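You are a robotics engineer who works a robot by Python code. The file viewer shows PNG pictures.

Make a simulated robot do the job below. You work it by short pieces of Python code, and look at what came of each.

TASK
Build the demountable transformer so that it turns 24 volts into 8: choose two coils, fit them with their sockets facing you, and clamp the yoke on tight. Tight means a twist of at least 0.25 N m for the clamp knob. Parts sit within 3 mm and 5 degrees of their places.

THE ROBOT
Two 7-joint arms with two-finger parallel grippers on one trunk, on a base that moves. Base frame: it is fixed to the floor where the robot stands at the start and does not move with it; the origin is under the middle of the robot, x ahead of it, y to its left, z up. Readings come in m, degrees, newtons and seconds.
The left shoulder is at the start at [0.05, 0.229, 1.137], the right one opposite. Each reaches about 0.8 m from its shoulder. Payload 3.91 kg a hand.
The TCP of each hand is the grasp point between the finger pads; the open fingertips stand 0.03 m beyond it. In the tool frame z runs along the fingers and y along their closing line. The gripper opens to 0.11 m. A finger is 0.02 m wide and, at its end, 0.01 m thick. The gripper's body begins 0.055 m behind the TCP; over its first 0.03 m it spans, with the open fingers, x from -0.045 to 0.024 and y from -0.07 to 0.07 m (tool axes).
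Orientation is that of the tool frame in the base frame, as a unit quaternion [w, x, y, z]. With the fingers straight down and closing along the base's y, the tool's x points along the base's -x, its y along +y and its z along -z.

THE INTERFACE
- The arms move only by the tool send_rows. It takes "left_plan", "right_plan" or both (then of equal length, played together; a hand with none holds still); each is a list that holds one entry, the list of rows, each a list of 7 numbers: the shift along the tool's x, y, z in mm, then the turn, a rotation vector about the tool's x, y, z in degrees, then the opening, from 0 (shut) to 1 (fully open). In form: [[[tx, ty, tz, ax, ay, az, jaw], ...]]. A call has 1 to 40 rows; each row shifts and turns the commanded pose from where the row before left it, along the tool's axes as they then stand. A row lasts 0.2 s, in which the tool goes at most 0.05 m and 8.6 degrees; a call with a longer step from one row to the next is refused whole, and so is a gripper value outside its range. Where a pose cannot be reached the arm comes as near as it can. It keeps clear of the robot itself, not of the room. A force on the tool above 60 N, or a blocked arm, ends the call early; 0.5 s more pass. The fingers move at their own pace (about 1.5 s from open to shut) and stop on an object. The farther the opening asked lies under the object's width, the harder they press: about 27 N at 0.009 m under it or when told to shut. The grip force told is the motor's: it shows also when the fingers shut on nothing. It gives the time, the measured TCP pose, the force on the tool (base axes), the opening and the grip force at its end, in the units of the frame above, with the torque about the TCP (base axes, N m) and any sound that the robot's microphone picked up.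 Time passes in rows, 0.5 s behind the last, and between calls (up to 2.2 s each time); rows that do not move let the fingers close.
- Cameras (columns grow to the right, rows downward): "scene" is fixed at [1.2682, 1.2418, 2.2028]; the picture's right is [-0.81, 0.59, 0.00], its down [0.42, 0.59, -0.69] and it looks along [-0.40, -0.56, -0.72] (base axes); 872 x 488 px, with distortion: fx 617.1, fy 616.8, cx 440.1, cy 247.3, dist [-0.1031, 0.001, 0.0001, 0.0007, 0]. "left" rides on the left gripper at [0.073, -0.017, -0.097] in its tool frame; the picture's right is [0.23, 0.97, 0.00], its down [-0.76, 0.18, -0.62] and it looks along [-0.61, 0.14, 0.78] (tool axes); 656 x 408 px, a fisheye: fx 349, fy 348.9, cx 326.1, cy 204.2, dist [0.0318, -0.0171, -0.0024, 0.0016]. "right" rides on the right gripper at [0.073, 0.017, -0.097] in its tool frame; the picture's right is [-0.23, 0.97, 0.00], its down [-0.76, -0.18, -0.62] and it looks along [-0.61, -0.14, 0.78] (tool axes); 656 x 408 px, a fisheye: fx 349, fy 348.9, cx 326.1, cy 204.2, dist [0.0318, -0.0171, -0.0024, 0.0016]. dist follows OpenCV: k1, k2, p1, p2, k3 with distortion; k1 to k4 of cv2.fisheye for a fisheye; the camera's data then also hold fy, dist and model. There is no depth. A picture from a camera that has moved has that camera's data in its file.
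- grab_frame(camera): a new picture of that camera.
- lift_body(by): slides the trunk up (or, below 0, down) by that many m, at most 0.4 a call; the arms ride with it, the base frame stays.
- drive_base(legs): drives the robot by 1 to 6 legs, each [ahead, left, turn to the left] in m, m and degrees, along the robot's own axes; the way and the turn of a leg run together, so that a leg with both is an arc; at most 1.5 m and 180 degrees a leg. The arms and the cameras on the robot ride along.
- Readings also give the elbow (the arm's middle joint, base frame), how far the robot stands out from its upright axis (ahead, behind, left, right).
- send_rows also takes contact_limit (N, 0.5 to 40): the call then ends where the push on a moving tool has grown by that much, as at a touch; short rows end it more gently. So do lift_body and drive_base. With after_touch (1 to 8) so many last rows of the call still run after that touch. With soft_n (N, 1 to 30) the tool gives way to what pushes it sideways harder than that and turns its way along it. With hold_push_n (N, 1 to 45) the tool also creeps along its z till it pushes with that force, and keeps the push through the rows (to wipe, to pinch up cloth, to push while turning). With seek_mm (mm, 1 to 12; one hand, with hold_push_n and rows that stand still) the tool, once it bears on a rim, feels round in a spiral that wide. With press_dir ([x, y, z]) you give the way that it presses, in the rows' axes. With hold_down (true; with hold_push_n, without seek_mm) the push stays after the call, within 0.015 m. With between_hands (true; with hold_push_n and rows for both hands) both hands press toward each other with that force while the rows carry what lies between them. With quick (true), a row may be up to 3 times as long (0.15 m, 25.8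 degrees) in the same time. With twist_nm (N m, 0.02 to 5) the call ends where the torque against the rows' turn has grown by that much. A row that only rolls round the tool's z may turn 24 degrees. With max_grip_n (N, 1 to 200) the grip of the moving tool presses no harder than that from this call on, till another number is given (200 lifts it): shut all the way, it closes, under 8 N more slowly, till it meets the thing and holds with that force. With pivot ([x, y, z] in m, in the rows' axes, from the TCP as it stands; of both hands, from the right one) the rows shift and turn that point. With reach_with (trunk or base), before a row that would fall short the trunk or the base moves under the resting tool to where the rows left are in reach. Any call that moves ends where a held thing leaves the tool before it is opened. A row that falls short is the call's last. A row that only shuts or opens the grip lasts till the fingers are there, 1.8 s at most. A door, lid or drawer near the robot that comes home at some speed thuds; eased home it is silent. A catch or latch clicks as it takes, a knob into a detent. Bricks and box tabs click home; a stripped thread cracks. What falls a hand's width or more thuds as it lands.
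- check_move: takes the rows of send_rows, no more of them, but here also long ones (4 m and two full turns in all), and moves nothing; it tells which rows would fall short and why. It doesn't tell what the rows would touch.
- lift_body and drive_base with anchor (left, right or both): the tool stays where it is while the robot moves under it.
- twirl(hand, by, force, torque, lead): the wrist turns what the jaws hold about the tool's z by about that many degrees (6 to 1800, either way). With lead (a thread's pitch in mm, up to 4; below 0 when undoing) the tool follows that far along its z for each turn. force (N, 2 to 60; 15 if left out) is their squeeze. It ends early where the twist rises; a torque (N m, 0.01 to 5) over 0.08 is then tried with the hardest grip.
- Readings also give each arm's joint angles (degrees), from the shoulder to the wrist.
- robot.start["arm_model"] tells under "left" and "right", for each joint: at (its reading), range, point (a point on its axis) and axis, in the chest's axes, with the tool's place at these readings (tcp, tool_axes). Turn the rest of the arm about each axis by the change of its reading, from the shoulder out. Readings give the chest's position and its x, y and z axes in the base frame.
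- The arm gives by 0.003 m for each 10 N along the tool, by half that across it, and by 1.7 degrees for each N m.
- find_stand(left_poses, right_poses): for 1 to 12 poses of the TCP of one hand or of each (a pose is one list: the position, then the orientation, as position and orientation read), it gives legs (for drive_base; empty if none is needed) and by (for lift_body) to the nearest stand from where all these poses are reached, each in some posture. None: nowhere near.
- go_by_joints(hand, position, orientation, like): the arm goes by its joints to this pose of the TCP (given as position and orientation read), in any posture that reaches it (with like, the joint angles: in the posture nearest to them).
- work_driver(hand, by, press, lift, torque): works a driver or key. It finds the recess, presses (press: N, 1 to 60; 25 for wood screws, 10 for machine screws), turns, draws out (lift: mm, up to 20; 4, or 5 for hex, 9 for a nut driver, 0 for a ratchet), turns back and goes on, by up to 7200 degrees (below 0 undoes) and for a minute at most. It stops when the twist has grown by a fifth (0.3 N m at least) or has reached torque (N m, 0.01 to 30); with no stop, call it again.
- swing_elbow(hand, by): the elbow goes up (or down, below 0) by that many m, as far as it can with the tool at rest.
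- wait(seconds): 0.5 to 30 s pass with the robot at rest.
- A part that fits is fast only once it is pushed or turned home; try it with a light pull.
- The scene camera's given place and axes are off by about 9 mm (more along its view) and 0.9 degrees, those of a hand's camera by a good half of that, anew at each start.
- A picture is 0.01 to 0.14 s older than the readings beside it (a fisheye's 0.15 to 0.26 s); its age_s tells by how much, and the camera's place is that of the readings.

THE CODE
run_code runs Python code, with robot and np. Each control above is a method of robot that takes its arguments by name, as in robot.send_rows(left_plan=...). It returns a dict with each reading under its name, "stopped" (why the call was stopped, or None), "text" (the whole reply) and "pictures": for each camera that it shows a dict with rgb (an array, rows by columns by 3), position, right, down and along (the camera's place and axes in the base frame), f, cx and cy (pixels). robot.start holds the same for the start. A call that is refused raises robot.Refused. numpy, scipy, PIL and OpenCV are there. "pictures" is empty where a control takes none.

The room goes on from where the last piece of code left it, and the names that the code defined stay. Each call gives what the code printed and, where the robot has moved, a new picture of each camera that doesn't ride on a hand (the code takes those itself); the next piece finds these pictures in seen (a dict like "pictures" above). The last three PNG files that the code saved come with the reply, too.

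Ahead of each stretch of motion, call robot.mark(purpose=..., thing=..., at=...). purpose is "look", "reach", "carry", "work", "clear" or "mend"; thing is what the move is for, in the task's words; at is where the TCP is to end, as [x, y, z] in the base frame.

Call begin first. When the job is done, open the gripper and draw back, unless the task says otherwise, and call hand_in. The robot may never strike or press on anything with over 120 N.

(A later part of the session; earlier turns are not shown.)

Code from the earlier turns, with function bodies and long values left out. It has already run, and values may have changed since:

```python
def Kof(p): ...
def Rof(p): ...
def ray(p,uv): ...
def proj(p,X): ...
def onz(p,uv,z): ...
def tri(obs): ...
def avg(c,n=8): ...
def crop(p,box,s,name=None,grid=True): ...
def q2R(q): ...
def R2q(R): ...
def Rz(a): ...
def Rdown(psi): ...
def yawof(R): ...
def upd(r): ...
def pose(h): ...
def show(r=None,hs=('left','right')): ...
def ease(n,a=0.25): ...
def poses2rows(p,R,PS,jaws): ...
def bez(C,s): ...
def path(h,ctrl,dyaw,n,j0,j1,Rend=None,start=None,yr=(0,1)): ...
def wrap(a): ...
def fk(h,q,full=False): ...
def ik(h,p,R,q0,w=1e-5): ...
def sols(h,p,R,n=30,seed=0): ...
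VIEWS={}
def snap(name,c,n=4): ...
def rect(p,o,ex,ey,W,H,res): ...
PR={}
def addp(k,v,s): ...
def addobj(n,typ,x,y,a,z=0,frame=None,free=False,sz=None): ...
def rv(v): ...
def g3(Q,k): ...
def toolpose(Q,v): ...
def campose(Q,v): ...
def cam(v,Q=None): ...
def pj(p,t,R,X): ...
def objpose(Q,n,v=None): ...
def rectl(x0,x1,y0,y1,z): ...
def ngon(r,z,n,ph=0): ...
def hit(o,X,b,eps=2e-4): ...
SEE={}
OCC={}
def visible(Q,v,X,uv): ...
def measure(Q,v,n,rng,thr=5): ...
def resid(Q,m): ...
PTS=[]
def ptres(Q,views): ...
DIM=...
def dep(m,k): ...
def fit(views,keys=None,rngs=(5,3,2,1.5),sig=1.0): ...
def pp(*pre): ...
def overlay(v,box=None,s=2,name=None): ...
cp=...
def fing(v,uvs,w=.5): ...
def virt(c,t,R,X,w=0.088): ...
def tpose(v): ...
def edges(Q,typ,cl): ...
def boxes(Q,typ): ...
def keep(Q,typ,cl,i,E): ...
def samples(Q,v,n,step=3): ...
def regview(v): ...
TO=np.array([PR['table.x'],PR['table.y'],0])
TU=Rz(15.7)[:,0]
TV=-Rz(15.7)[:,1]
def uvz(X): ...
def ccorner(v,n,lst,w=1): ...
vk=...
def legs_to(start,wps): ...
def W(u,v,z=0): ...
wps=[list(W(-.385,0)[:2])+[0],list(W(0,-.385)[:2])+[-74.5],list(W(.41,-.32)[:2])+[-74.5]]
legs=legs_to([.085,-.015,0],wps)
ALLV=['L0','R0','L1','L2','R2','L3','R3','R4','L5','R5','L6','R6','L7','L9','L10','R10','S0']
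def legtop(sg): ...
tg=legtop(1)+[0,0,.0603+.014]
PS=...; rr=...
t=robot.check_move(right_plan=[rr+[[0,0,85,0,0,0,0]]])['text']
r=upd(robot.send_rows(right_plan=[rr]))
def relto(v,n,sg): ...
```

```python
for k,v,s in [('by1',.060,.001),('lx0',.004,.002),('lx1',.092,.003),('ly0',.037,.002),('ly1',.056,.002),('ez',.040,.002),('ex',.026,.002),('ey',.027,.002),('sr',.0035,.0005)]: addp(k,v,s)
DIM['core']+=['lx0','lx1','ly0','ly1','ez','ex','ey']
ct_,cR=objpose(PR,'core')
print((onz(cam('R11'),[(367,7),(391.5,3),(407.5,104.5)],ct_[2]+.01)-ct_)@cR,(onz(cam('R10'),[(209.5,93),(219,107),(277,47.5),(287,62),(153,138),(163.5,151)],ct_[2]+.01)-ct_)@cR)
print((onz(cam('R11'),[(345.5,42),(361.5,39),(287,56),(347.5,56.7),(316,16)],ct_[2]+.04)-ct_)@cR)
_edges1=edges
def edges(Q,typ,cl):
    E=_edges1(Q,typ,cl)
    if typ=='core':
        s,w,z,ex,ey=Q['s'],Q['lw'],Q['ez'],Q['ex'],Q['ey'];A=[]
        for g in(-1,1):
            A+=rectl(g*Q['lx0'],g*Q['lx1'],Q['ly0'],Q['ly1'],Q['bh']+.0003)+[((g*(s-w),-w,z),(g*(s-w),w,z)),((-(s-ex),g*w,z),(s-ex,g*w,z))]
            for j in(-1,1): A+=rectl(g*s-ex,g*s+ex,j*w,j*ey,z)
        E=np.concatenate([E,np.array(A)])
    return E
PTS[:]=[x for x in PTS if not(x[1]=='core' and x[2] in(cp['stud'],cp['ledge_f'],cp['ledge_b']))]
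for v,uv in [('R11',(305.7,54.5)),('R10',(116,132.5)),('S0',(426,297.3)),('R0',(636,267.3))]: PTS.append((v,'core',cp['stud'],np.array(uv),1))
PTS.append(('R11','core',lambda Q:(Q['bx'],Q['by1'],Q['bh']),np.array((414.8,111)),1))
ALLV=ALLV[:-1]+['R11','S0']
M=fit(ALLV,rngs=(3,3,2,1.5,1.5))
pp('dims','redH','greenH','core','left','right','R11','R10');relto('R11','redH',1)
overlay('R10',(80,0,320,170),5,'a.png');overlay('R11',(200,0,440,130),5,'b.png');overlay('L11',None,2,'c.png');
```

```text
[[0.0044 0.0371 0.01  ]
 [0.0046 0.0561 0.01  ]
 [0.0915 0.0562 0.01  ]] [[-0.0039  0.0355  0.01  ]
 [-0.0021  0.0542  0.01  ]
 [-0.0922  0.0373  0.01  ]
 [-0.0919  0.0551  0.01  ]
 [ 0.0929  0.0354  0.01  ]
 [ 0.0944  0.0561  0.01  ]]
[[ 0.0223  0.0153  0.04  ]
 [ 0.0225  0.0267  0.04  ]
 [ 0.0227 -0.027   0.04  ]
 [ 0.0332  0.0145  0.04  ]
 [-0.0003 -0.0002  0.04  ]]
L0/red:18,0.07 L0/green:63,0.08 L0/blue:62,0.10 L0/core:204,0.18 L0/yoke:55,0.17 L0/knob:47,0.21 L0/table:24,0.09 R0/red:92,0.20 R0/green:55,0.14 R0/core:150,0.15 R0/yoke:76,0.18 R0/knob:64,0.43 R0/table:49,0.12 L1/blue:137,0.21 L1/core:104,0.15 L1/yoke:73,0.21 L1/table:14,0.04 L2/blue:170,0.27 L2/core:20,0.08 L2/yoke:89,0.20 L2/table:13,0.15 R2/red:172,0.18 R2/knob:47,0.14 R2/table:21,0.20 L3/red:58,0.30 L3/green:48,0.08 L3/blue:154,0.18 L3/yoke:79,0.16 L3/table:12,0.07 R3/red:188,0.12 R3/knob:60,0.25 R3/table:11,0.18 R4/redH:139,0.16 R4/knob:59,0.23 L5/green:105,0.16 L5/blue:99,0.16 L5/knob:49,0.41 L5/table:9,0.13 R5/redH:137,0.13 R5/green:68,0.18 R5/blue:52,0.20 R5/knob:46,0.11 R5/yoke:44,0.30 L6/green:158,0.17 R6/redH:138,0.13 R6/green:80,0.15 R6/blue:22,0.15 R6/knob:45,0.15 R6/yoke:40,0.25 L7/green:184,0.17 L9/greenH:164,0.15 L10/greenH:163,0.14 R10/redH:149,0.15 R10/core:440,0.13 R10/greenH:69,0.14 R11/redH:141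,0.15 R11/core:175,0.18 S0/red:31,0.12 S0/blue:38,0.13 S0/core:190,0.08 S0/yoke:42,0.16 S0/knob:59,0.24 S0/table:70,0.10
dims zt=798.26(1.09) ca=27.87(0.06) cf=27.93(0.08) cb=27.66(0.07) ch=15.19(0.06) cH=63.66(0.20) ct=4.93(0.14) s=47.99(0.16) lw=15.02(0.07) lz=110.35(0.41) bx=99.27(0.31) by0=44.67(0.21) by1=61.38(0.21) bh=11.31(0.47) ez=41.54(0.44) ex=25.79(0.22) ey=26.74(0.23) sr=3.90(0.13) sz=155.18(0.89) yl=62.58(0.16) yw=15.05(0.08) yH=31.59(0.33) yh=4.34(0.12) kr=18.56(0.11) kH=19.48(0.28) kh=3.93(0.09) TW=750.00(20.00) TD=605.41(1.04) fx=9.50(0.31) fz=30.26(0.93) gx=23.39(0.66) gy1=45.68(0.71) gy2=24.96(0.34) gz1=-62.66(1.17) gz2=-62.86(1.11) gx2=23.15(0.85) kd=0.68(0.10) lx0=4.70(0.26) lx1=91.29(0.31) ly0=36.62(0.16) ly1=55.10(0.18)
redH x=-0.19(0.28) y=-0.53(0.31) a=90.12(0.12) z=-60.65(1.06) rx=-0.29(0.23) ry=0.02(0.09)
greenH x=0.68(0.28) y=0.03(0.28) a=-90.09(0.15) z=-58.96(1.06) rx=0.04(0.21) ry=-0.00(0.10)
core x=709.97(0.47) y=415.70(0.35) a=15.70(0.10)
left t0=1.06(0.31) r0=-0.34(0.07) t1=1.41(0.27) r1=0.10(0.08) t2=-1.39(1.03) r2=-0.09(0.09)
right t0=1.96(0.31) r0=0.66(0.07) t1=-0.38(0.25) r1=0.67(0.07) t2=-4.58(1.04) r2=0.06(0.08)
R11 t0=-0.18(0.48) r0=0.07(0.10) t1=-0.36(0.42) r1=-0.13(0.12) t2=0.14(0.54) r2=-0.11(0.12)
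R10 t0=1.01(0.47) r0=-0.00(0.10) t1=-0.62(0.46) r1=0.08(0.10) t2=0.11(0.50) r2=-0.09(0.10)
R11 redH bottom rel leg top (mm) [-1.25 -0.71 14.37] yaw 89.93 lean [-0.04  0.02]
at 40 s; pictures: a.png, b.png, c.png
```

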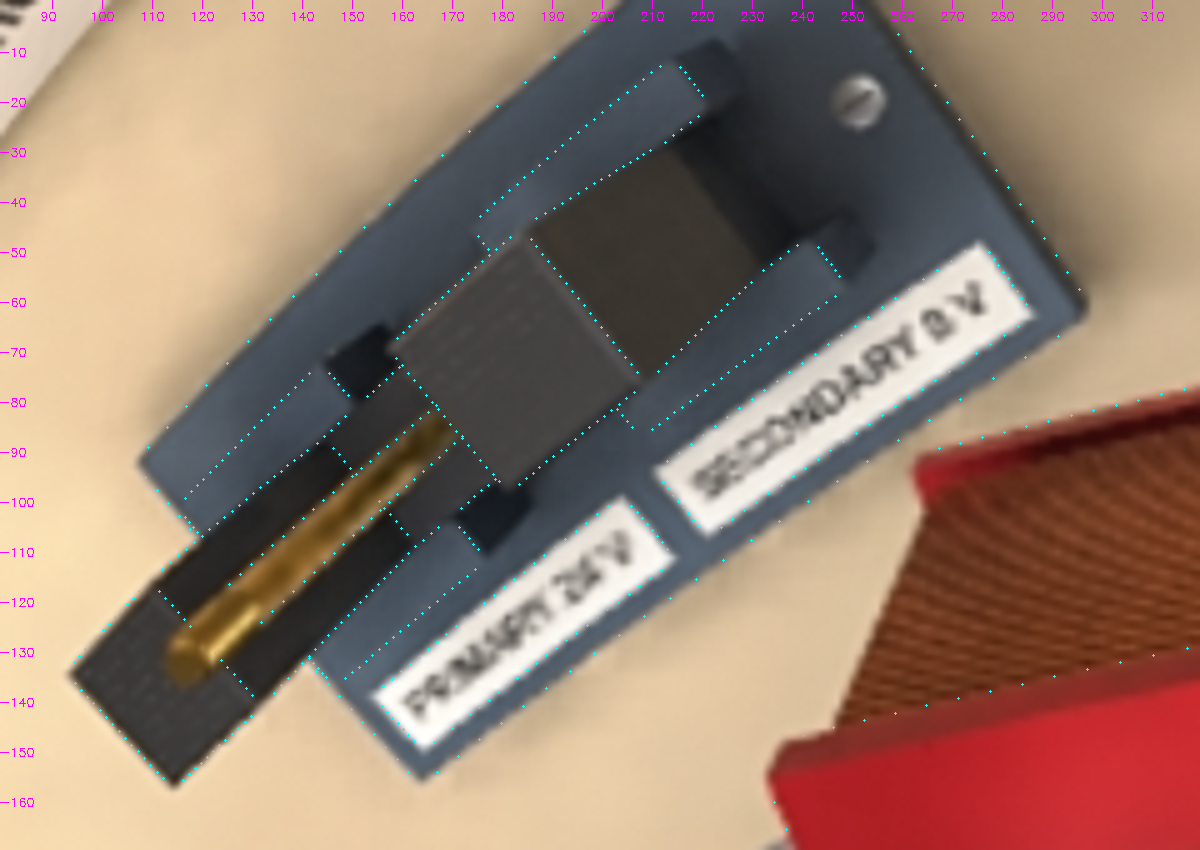

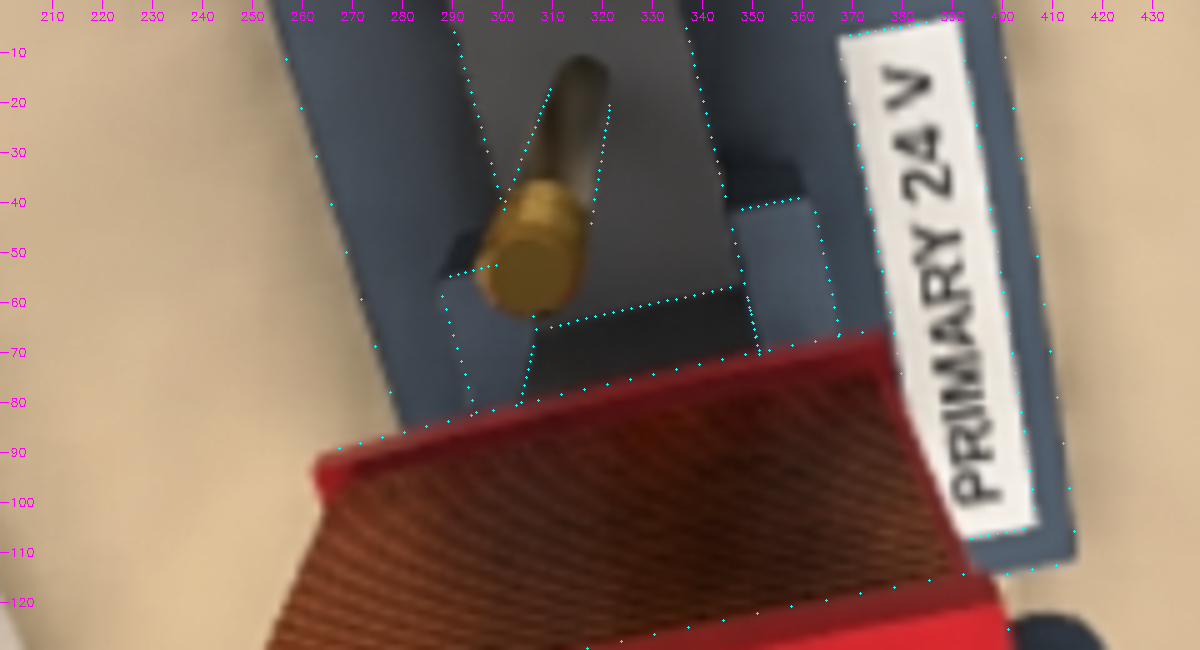

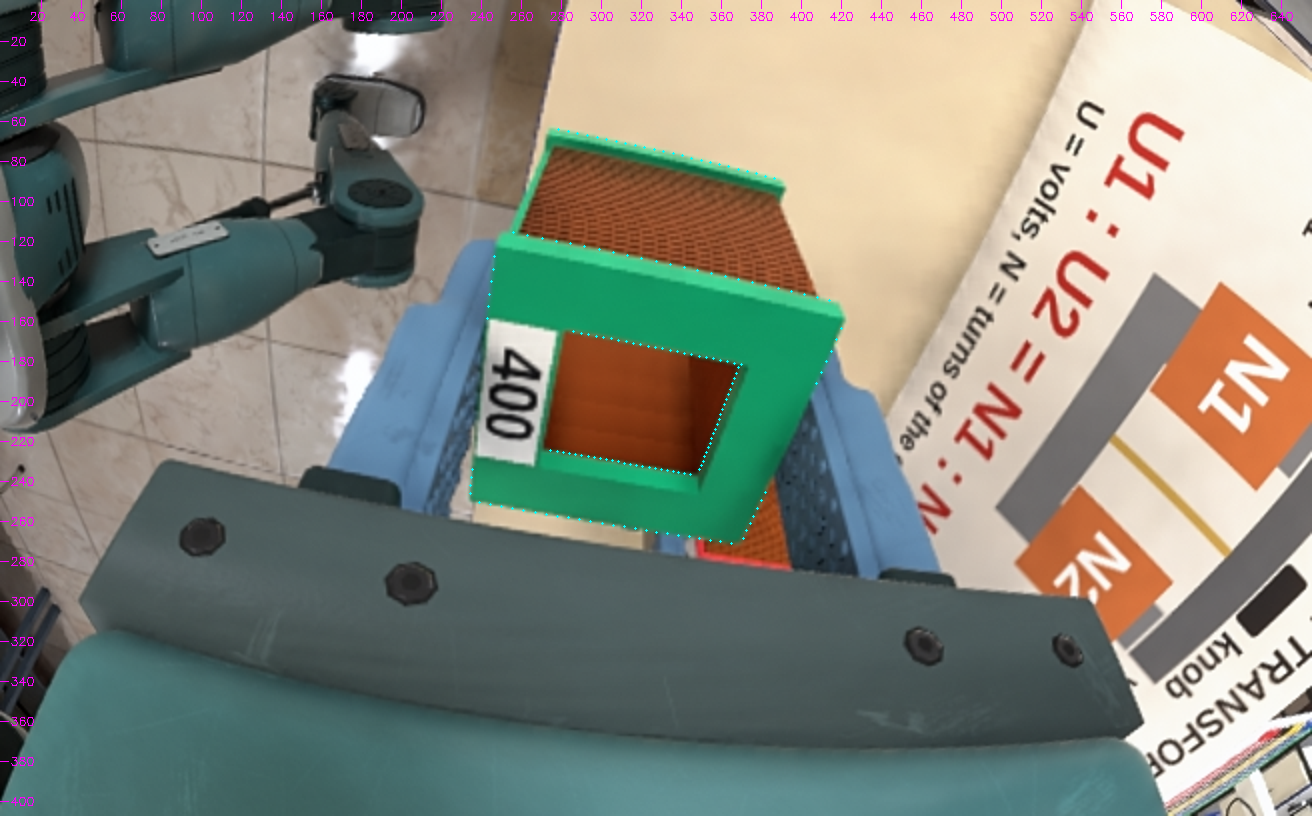

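```python
def wrows(h,steps,jaw,R=None):
    """steps: shifts in the core's axes (mm), optional 4th = turn about the vertical (deg)"""
    R=pose(h)[1] if R is None else R;_,cR=objpose(PR,'core')
    return [[float(a) for a in np.r_[R.T@cR@np.array(s[:3],float),0,0,-(s[3] if len(s)>3 else 0),jaw]] for s in steps]
def look(v,c,see,occ=(),n=6,rngs=(4,3,2,1.5)):
    snap(v,c,n);regview(v);SEE[v]=list(see);OCC[v]=list(occ);fit([v],vk(v),rngs=rngs);pp(v)
r=upd(robot.send_rows(right_plan=[wrows('right',[(.8,.45,-5),(.45,.26,-4),(0,0,-2)],0,tpose('R11')[1])],contact_limit=5));show(r,['right'])
look('R12','right',['redH','core']);d=relto('R12','redH',1);overlay('R12',(200,0,440,130),5,'b.png');
```

```text
stopped: None t 41.2
right [0.7559 0.4296 0.9716] yaw 15.63 z [-0.0023  0.0017 -1.    ] F [-0.1, 0.4, -3.8] T [0.0, 0.0, -0.01] w 0.0556 26.8 [122.7, 0.7, -131.3, 82.5, -46.1, 61.8, 149.6]
R12/redH:140,0.14 R12/core:163,0.22
R12 t0=0.92(0.34) r0=0.24(0.10) t1=0.14(0.27) r1=-0.10(0.13) t2=2.31(0.48) r2=-0.03(0.12)
R12 redH bottom rel leg top (mm) [0.78 0.66 4.64] yaw 90.02 lean [-0.05 -0.04]
at 41 s; pictures: scene, b.png
```

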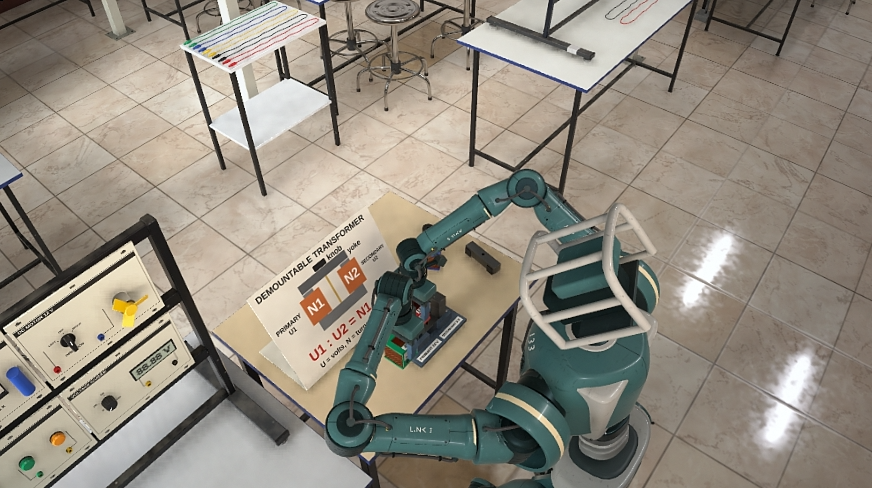

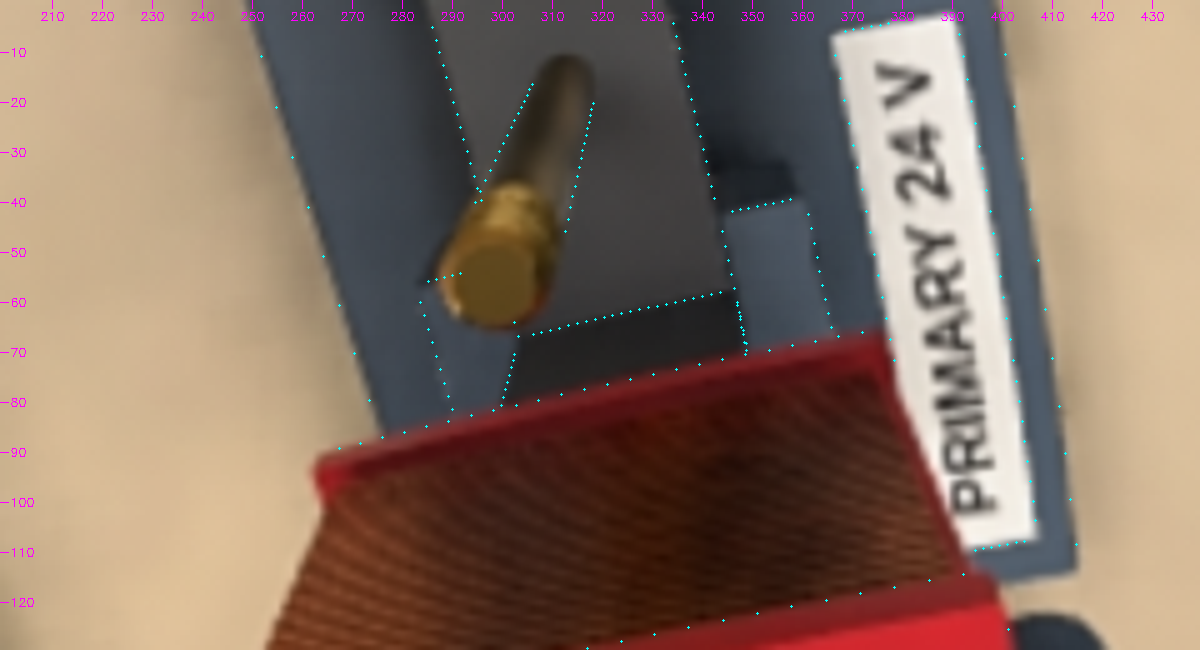

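```python
addp('st',.004,.0003);DIM['core']+=['st','sz']
_edges2=edges;_keep0=keep
def edges(Q,typ,cl):
    E=_edges2(Q,typ,cl)
    if typ=='core': E=np.concatenate([E,np.array(ngon(Q['st'],Q['sz']-.0007,32))])
    return E
def keep(Q,typ,cl,i,E):
    if typ=='core' and i>=len(E)-32:
        m=E[i].mean(0)[:2];return cl[:2]@m/np.linalg.norm(m)/np.linalg.norm(cl[:2])<0.1
    return _keep0(Q,typ,cl,i,E)
ALLV=ALLV[:-1]+['R12','S0']
import io,contextlib
def qfit(*a,**k):
    with contextlib.redirect_stdout(io.StringIO()): return fit(*a,**k)
qfit(ALLV,rngs=(2,1.5,1.5),sig=.7)
pp('dims','redH','greenH','core','left','right','R11','R12');relto('R11','redH',1);d=relto('R12','redH',1);overlay('R12',(260,0,380,100),10,'b.png');
```

```text
dims zt=798.05(1.03) ca=27.86(0.05) cf=27.90(0.06) cb=27.67(0.05) ch=15.19(0.04) cH=63.68(0.15) ct=4.94(0.10) s=47.96(0.12) lw=15.01(0.05) lz=110.33(0.30) bx=99.22(0.23) by0=44.66(0.14) by1=61.37(0.14) bh=11.22(0.34) ez=41.47(0.32) ex=25.72(0.14) ey=26.71(0.14) sr=3.83(0.08) sz=154.75(0.42) yl=62.57(0.12) yw=15.05(0.06) yH=31.67(0.24) yh=4.34(0.08) kr=18.68(0.08) kH=19.48(0.21) kh=3.90(0.07) TW=750.00(20.00) TD=605.22(0.78) fx=9.45(0.22) fz=30.25(0.93) gx=23.08(0.55) gy1=45.71(0.55) gy2=25.00(0.28) gz1=-62.43(1.07) gz2=-62.59(1.04) gx2=22.89(0.65) kd=0.70(0.07) lx0=4.74(0.17) lx1=91.15(0.22) ly0=36.59(0.11) ly1=55.03(0.12) st=3.93(0.10)
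redH x=-0.02(0.24) y=-0.59(0.24) a=90.08(0.10) z=-60.85(1.00) rx=-0.37(0.17) ry=0.04(0.07)
greenH x=0.92(0.23) y=0.06(0.22) a=-90.11(0.12) z=-59.20(1.00) rx=0.06(0.16) ry=-0.01(0.08)
core x=710.03(0.38) y=415.49(0.29) a=15.67(0.08)
left t0=0.85(0.25) r0=-0.36(0.06) t1=1.40(0.23) r1=0.09(0.07) t2=-1.18(0.99) r2=-0.07(0.08)
right t0=1.71(0.25) r0=0.67(0.06) t1=-0.35(0.21) r1=0.68(0.06) t2=-4.38(0.99) r2=0.07(0.07)
R11 t0=-0.20(0.37) r0=0.02(0.08) t1=-0.47(0.34) r1=-0.12(0.09) t2=-0.23(0.46) r2=-0.14(0.11)
R12 t0=0.80(0.37) r0=0.14(0.08) t1=0.15(0.34) r1=-0.11(0.09) t2=2.35(0.46) r2=-0.06(0.11)
R11 redH bottom rel leg top (mm) [-1.11 -0.68 14.03] yaw 89.89 lean [-0.    0.15]
R12 redH bottom rel leg top (mm) [0.85 0.78 4.71] yaw 89.97 lean [-0.01  0.14]
at 41 s; pictures: b.png
```

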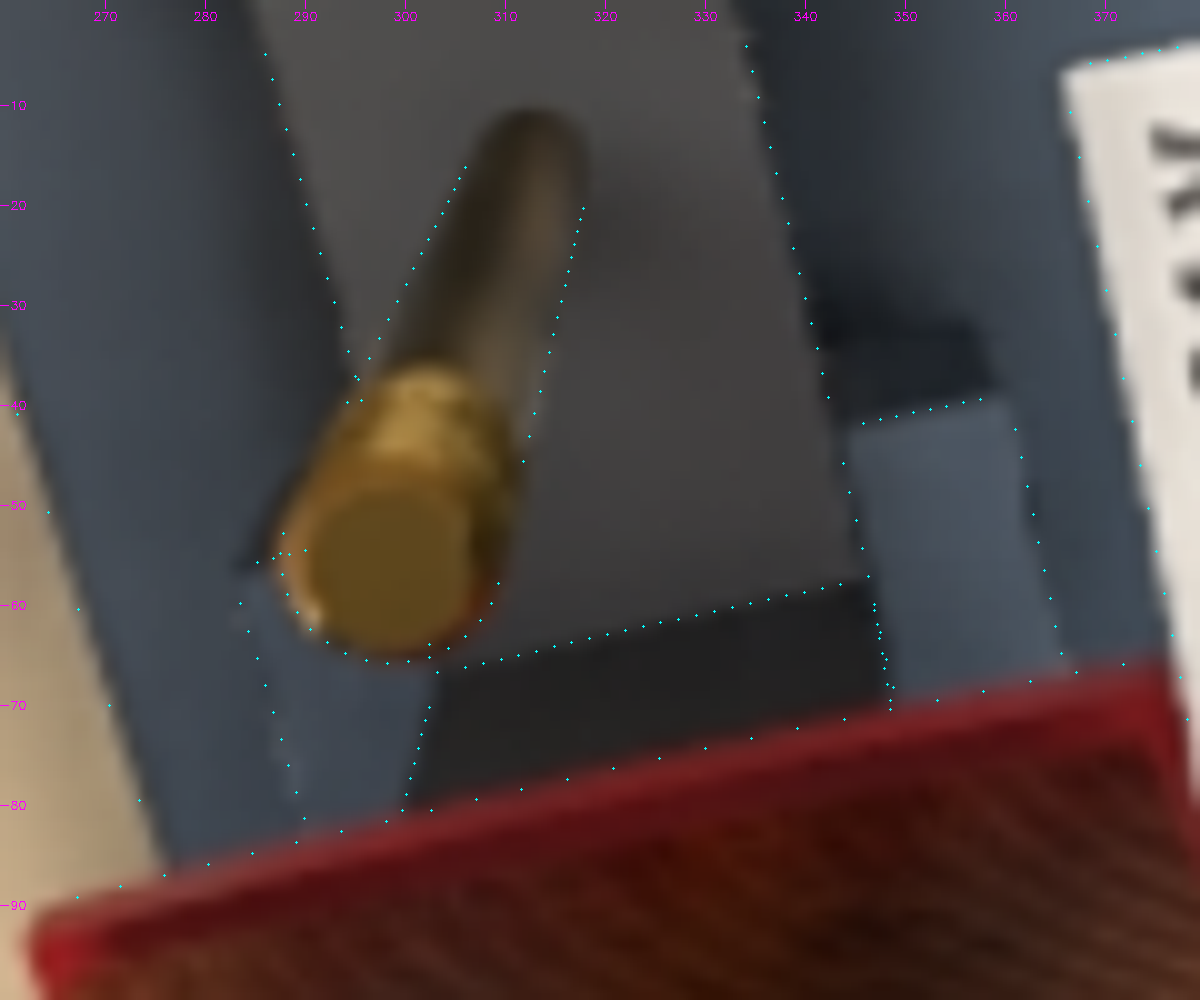

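```python
steps=[(-.65,-.65,-1.5),(0,0,-1.5),(0,0,-1.5),(0,0,-1.5),(0,0,-1.5),(0,0,-2),(0,0,-3)]+[(0,0,-5)]*11+[(0,0,-3),(0,0,-2),(0,0,-1),(0,0,-1)]
print(np.sum(steps,0))
r=upd(robot.send_rows(right_plan=[wrows('right',steps,0,tpose('R12')[1])],contact_limit=6));show(r,['right']);print(r['text'][-200:])
look('R13','right',['redH','core']);d=relto('R13','redH',1);overlay('R13',None,2,'b.png');
```

```text
[ -0.65  -0.65 -74.5 ]
stopped: stopped in row 6 (right hand): the force on the tool changed by as much as was asked; the commanded pose now lies on the row's line, as far along as the tool got t 42.9
right [0.7574 0.4286 0.9688] yaw 15.63 z [-0.0062  0.0012 -1.    ] F [-1.0, 0.0, -4.8] T [-0.01, 0.06, 0.01] w 0.0556 27.1 [122.2, 0.3, -131.6, 82.0, -46.3, 61.9, 149.6]
 0.3045, 0.0], [0.0002, -0.0006, 1.0]]
stopped in row 6 (right hand): the force on the tool changed by as much as was asked; the commanded pose now lies on the row's line, as far along as the tool got
R13/redH:138,0.16 R13/core:183,0.16
R13 t0=-0.83(0.19) r0=0.09(0.07) t1=0.66(0.16) r1=0.13(0.08) t2=0.16(0.46) r2=0.01(0.11)
R13 redH bottom rel leg top (mm) [ 0.09  0.4  -0.28] yaw 90.04 lean [0.46 0.09]
at 43 s; pictures: scene, b.png
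```

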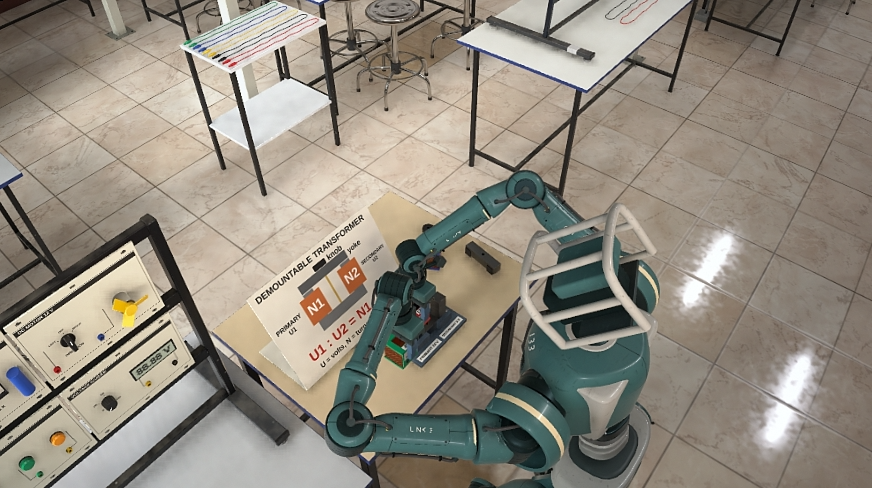

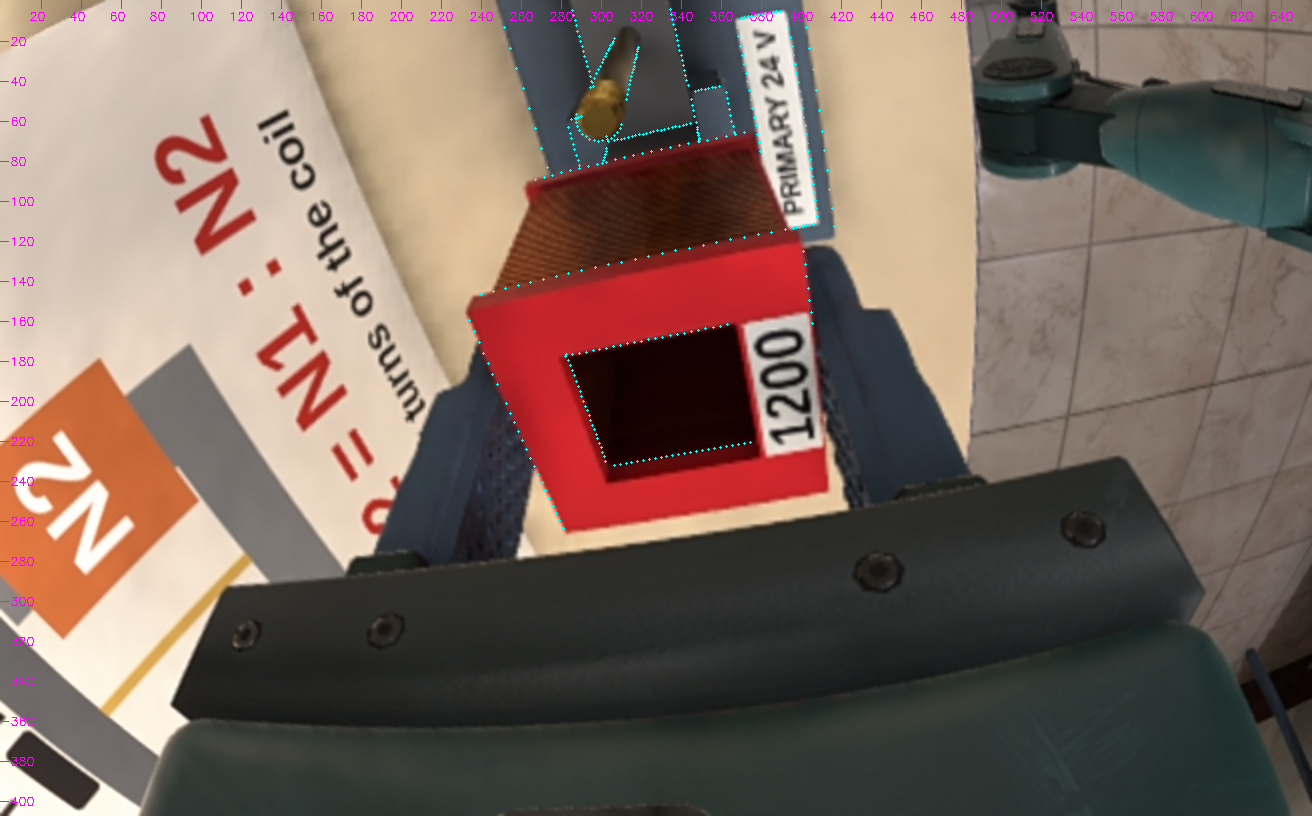

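```python
steps=[(-.4,-.25,0),(0,0,-.5),(0,0,-1),(0,0,-1),(0,0,-1.5),(0,0,-3)]+[(0,0,-5)]*11+[(0,0,-3),(0,0,-2),(0,0,-1.5),(0,0,-1)]
print(np.sum(steps,0))
r=upd(robot.send_rows(right_plan=[wrows('right',steps,0,tpose('R12')[1])],contact_limit=7));show(r,['right'])
look('R14','right',['redH','core']);d=relto('R14','redH',1);overlay('R14',None,2,'b.png');
```

```text
[ -0.4   -0.25 -69.5 ]
stopped: stopped in row 21 (right hand): the force on the tool changed by as much as was asked; the commanded pose now lies on the row's line, as far along as the tool got t 47.8
right [0.756  0.4286 0.9014] yaw 15.51 z [-0.0003  0.002  -1.    ] F [-1.4, 0.2, -1.9] T [0.02, -0.05, -0.02] w 0.0556 27.4 [115.6, -1.8, -135.6, 81.9, -50.1, 54.1, 151.4]
R14/redH:83,0.20 R14/core:265,0.23
R14 t0=0.04(0.13) r0=-0.05(0.05) t1=-0.21(0.06) r1=-0.04(0.07) t2=0.30(0.19) r2=-0.01(0.09)
R14 redH bottom rel leg top (mm) [ -0.16  -0.55 -67.53] yaw 89.91 lean [0.   0.32]
at 48 s; pictures: scene, b.png
```

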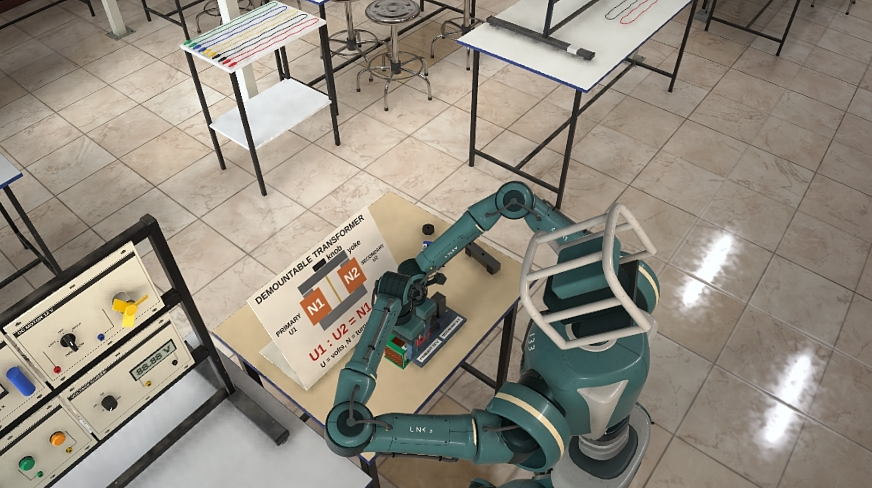

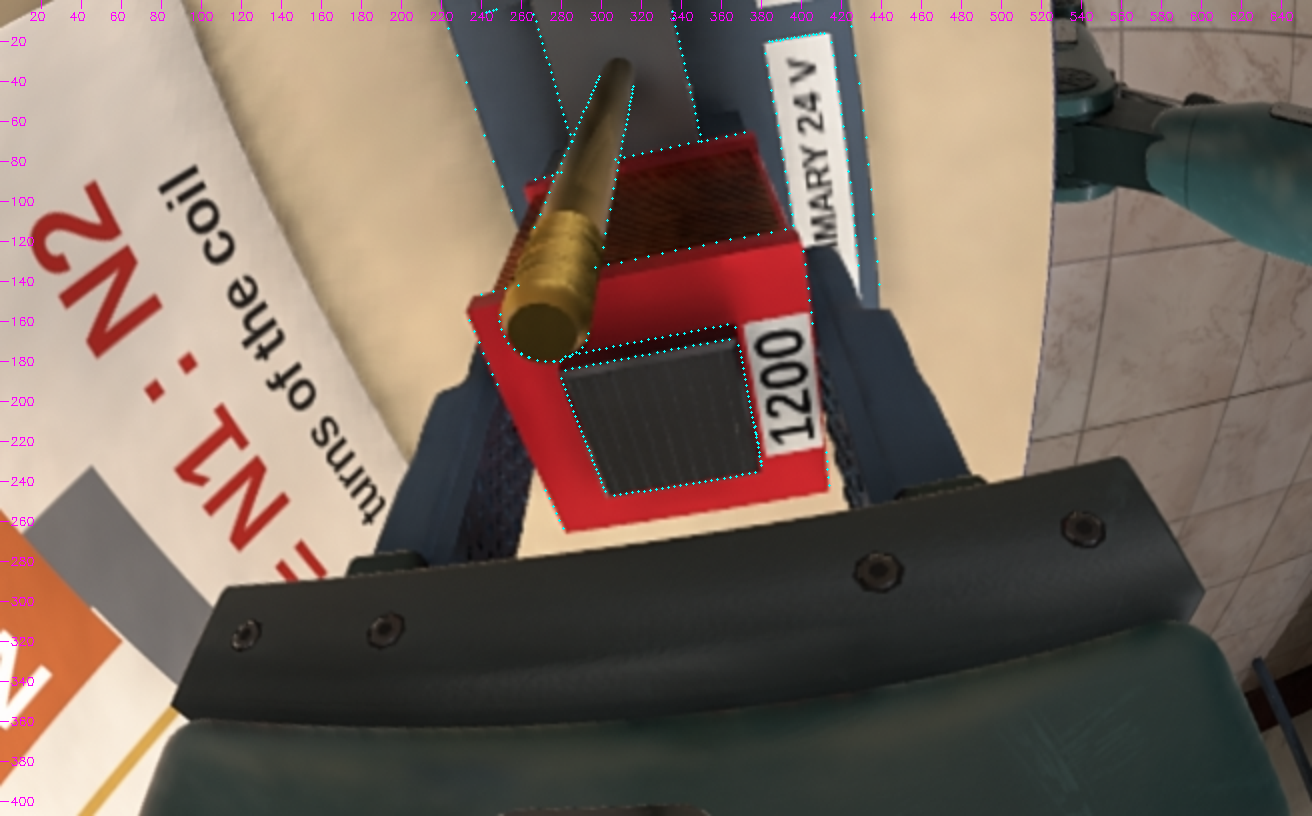

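```python
ALLV=ALLV[:-1]+['R14','S0'];qfit(ALLV,rngs=(1.5,1.5),sig=.7)
pp('dims','redH','greenH','core','left','right')
for v in['R12','R14']: relto(v,'redH',1)
robot.mark(purpose='clear',thing='red 1200-turn coil',at=list(legtop(1)+[0,0,.08]))
r=upd(robot.send_rows(right_plan=[[[0,0,0,0,0,0,.68]]]));show(r,['right'])
p0,_=pose('right');yt,yR=objpose(PR,'yoke')
rr,PS=path('right',[p0+[0,0,.11],p0+[0,0,.14],[yt[0]+.03,yt[1]+.02,1.02],[yt[0],yt[1],.895]],wrap(PR['yoke.a']-yawof(pose('right')[1])),16,.68,.6,yr=(.2,1))
tg=legtop(-1)+[0,0,.0592+.008]
lr,PL=path('left',[[tg[0]+.03,tg[1]+.02,1.06],[tg[0]-.004,tg[1],1.06],[tg[0],tg[1],1.04],tg],wrap(PR['core.a']+180-yawof(pose('left')[1])),16,0,0,yr=(0,.8))
rr=rr+[[0,0,0,0,0,0,.6]]*5;lr=[[0,0,0,0,0,0,0]]*5+lr
print(np.linalg.norm(np.array(rr)[:,3:6],axis=1).max(),np.linalg.norm(np.array(rr)[:,:3],axis=1).max());print(np.array([np.r_[uvz(p),yawof(R),uvz(q)] for (p,R),(q,_) in zip(PS,PL)]))
t=robot.check_move(left_plan=[lr+[[0,0,76,0,0,0,0]]],right_plan=[rr+[[0,0,60,0,0,0,.6]]])['text'];print(t)
```

```text
dims zt=798.09(1.03) ca=27.86(0.05) cf=27.90(0.06) cb=27.67(0.05) ch=15.19(0.04) cH=63.67(0.14) ct=4.94(0.10) s=47.97(0.11) lw=15.00(0.04) lz=110.40(0.28) bx=99.20(0.23) by0=44.60(0.12) by1=61.36(0.13) bh=11.25(0.34) ez=41.44(0.31) ex=25.68(0.13) ey=26.71(0.14) sr=3.86(0.04) sz=154.99(0.35) yl=62.57(0.12) yw=15.04(0.06) yH=31.67(0.24) yh=4.34(0.08) kr=18.70(0.08) kH=19.45(0.21) kh=3.90(0.07) TW=750.00(20.00) TD=605.18(0.77) fx=9.45(0.22) fz=30.25(0.93) gx=23.08(0.55) gy1=45.71(0.55) gy2=25.00(0.28) gz1=-62.43(1.06) gz2=-62.59(1.04) gx2=22.90(0.64) kd=0.71(0.07) lx0=4.85(0.14) lx1=91.13(0.22) ly0=36.61(0.09) ly1=55.00(0.11) st=3.87(0.07)
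redH x=-0.03(0.24) y=-0.60(0.24) a=90.07(0.09) z=-60.85(1.00) rx=-0.39(0.16) ry=0.04(0.07)
greenH x=0.91(0.23) y=0.06(0.22) a=-90.11(0.12) z=-59.18(1.00) rx=0.06(0.16) ry=-0.01(0.08)
core x=709.99(0.35) y=415.47(0.27) a=15.69(0.07)
left t0=0.85(0.25) r0=-0.36(0.06) t1=1.40(0.23) r1=0.09(0.07) t2=-1.18(0.99) r2=-0.07(0.08)
right t0=1.71(0.25) r0=0.67(0.05) t1=-0.34(0.20) r1=0.69(0.06) t2=-4.37(0.99) r2=0.07(0.07)
R12 redH bottom rel leg top (mm) [0.87 0.75 4.55] yaw 89.96 lean [-0.02  0.14]
R14 redH bottom rel leg top (mm) [ -0.12  -0.58 -67.6 ] yaw 89.87 lean [0.01 0.32]
stopped: None t 48.3
right [0.7572 0.4293 0.9026] yaw 15.51 z [-0.0005  0.004  -1.    ] F [0.0, -0.7, -0.2] T [-0.02, -0.02, 0.0] w 0.075 0.1 [115.7, -1.8, -135.6, 82.2, -50.1, 53.9, 151.6]
7.569630900913885 36.53219902363135
[[ 0.4262  0.127   0.9097 15.5148  0.5666  0.0455  1.0515]
 [ 0.4258  0.127   0.9299 15.5148  0.554   0.0499  1.052 ]
 [ 0.4218  0.1274  0.9597 15.5148  0.5352  0.0564  1.0528]
 [ 0.4037  0.1289  0.9897 15.5148  0.5129  0.0641  1.0536]
 [ 0.3713  0.1316  1.0057 22.5387  0.49    0.072   1.0545]
 [ 0.3354  0.1348  1.011  30.1083  0.4672  0.0798  1.0552]
 [ 0.299   0.138   1.0108 37.6779  0.4443  0.0876  1.0557]
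 [ 0.2628  0.1413  1.007  45.2475  0.4214  0.0954  1.056 ]
 [ 0.2271  0.1447  1.0002 52.8172  0.3985  0.1032  1.0557]
 [ 0.192   0.1482  0.9906 60.3868  0.3756  0.1109  1.0542]
 [ 0.1579  0.1517  0.9781 67.9564  0.3531  0.1185  1.0498]
 [ 0.1253  0.1554  0.962  75.526   0.3348  0.1249  1.0363]
 [ 0.0964  0.159   0.9416 82.9026  0.3294  0.1271  1.0137]
 [ 0.0763  0.162   0.9194 89.1563  0.329   0.1275  0.9937]
 [ 0.0669  0.1639  0.9017 93.3348  0.329   0.1275  0.9804]
 [ 0.0647  0.1646  0.895  94.8021  0.329   0.1275  0.9757]]
every row is in reach
at 48 s; pictures: scene
```

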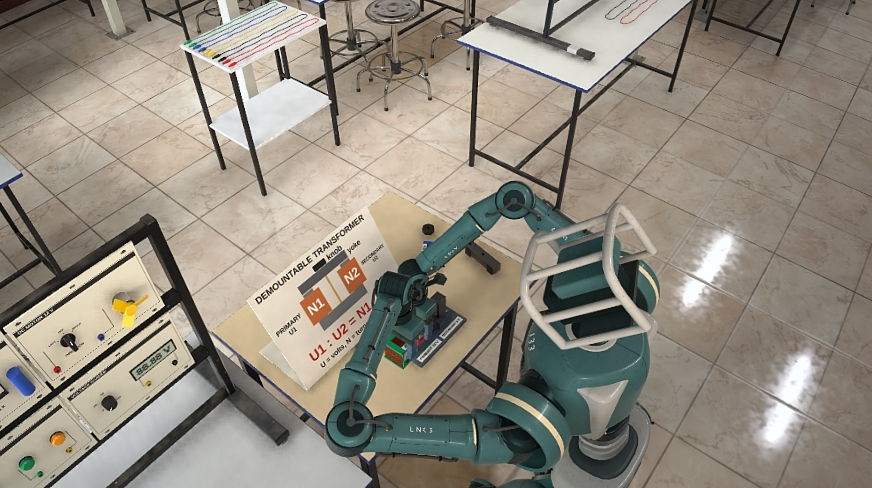

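```python
robot.mark(purpose='carry',thing='green 400-turn coil onto the secondary leg (right hand on to the yoke)',at=list(legtop(-1)+[0,0,-.009]))
r=upd(robot.send_rows(left_plan=[lr],right_plan=[rr]));show(r)
a=legtop(1);addobj('redP','coil',a[0],a[1],PR['core.a']+90,z=.0425,sz=.001)
for k,s in[('x',.0003),('y',.0003),('a',.7)]: addp('redP.'+k,PR['redP.'+k],s)
look('L15','left',['greenH','core','redP'],rngs=(6,4,3,2,1.5));look('R15','right',['yoke','blue','knob','table'],rngs=(6,4,3,2,1.5))
ALLV=ALLV[:-1]+['L15','R15','S0'];qfit(ALLV,rngs=(2,1.5),sig=.7);pp('greenH','core','redP','yoke','L15','R15')
d=relto('L15','greenH',-1);overlay('L15',(200,0,440,130),5,'a.png');overlay('R15',None,2,'b.png');
```

```text
stopped: None t 52.8
left [0.6611 0.4001 0.9755] yaw -164.37 z [ 0.002   0.0003 -1.    ] F [-0.1, -1.2, -4.3] T [-0.02, -0.03, -0.01] w 0.0559 27.4 [95.9, -5.6, -93.2, 64.9, 96.9, -89.2, -21.7]
right [0.419  0.2939 0.8945] yaw 94.94 z [-0.0027 -0.0029 -1.    ] F [0.0, -0.5, -0.3] T [-0.01, 0.0, -0.01] w 0.0658 0.0 [105.4, 54.8, -122.2, 86.3, -79.6, 71.3, 40.1]
L15/greenH:174,0.19 L15/core:178,0.29
L15 t0=1.34(0.17) r0=0.02(0.07) t1=-0.69(0.19) r1=0.04(0.09) t2=0.14(0.49) r2=0.04(0.12)
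R15/yoke:91,0.20 R15/blue:119,0.17 R15/table:7,0.22
R15 t0=0.57(0.15) r0=-0.01(0.11) t1=-0.41(0.19) r1=-0.06(0.11) t2=0.70(0.18) r2=-0.12(0.07)
greenH x=0.76(0.21) y=0.01(0.21) a=-90.09(0.10) z=-59.11(1.00) rx=0.01(0.14) ry=0.02(0.07)
core x=709.58(0.30) y=415.48(0.25) a=15.69(0.07)
redP x=756.18(0.30) y=428.44(0.30) a=105.69(0.70) z=42.50(1.00)
yoke x=419.14(0.24) y=295.24(0.27) a=94.83(0.09)
L15 t0=0.94(0.39) r0=-0.01(0.08) t1=-0.67(0.32) r1=0.03(0.09) t2=0.50(0.44) r2=0.08(0.11)
R15 t0=0.34(0.27) r0=-0.03(0.10) t1=-0.30(0.30) r1=-0.04(0.10) t2=0.64(0.28) r2=-0.10(0.08)
L15 greenH bottom rel leg top (mm) [-2.86 -2.62  8.32] yaw 89.93 lean [-0.1   0.02]
at 53 s; pictures: scene, a.png, b.png
```

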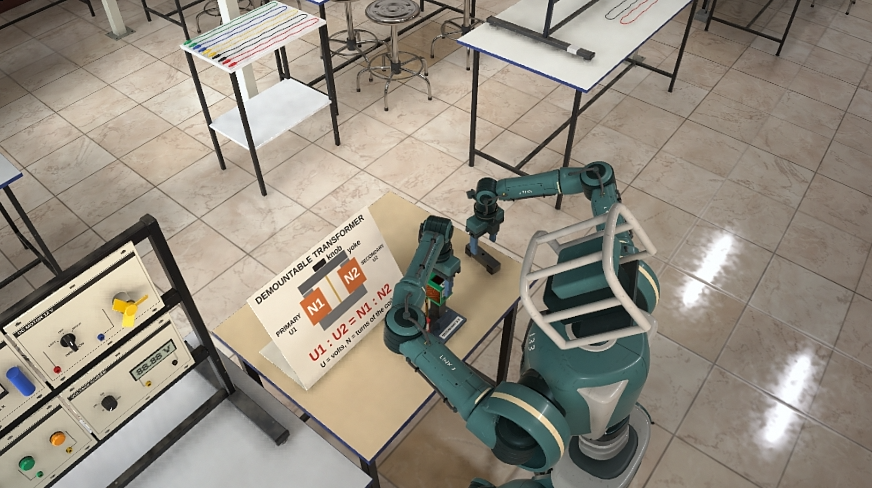

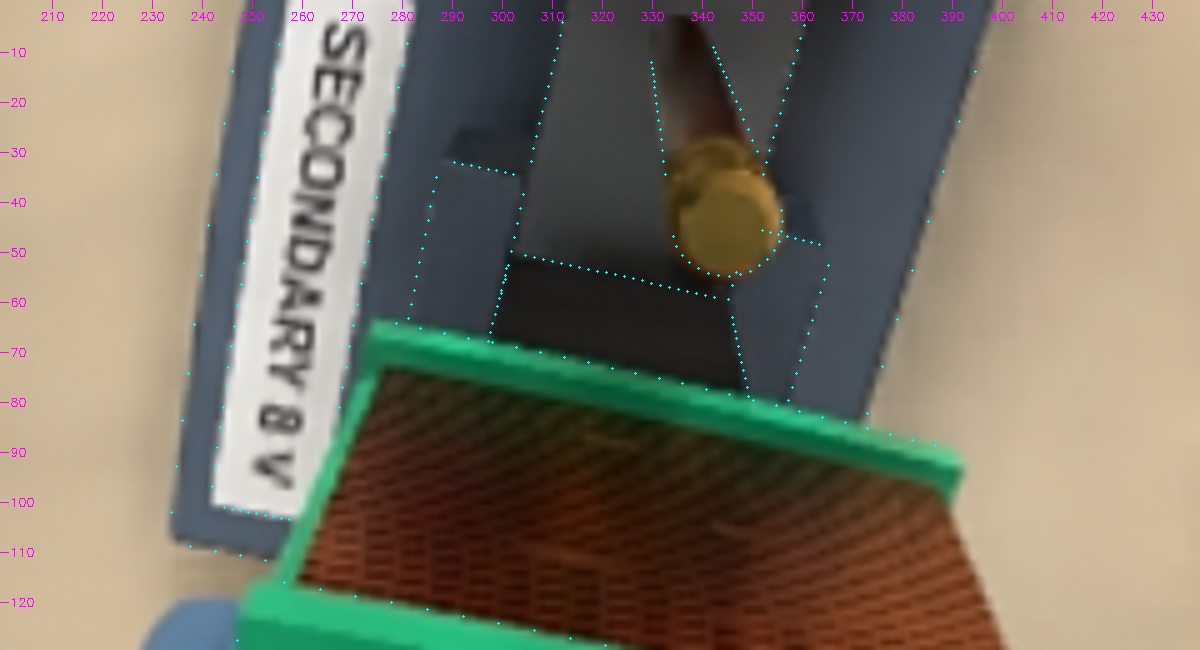

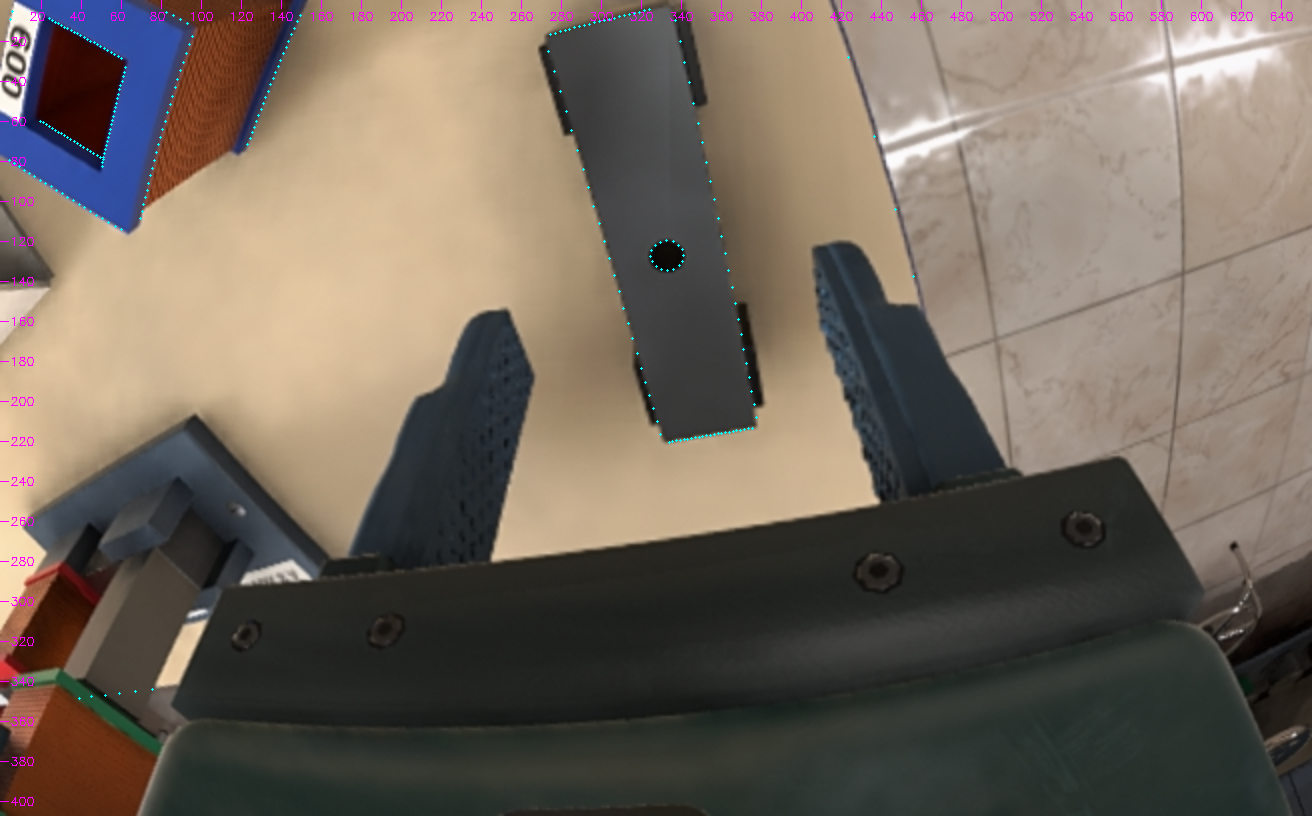

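```python
SEE['R15']=['yoke','blue','core','greenH','redP'];VIEWS['R15']['mate']='L15'
qfit(ALLV,rngs=(2,1.5),sig=.7);d=relto('L15','greenH',-1)
c=np.array([.1,0,2.5])-d
r=upd(robot.send_rows(left_plan=[wrows('left',[c*[.6,.6,.4],c*[.4,.4,.4],c*[0,0,.2]],0,tpose('L15')[1])],contact_limit=5));show(r,['left'])
look('L16','left',['greenH','core']);snap('R16','right',6);regview('R16');SEE['R16']=SEE['R15'];VIEWS['R16']['mate']='L16'
qfit(['L16','R16'],vk('L16','R16'),rngs=(3,2,1.5),sig=.7);d=relto('L16','greenH',-1)
overlay('L16',(200,0,440,130),5,'a.png');overlay('R16',(0,200,180,408),5,'b.png');
```

```text
L15 greenH bottom rel leg top (mm) [-2.96 -2.66  7.99] yaw 89.92 lean [-0.1   0.02]
stopped: None t 53.8
left [0.6653 0.4044 0.9702] yaw -164.37 z [ 0.002   0.0003 -1.    ] F [0.3, 0.3, -4.2] T [-0.01, -0.03, -0.01] w 0.0559 26.7 [95.4, -4.4, -93.4, 67.3, 96.4, -88.7, -20.6]
L16/greenH:164,0.15 L16/core:172,0.22
L16 t0=-0.82(0.18) r0=-0.03(0.07) t1=-0.11(0.19) r1=0.03(0.09) t2=-0.74(0.45) r2=0.04(0.12)
L16 greenH bottom rel leg top (mm) [0.59 1.38 1.24] yaw 89.9 lean [-0.09  0.01]
at 54 s; pictures: scene, a.png, b.png
```

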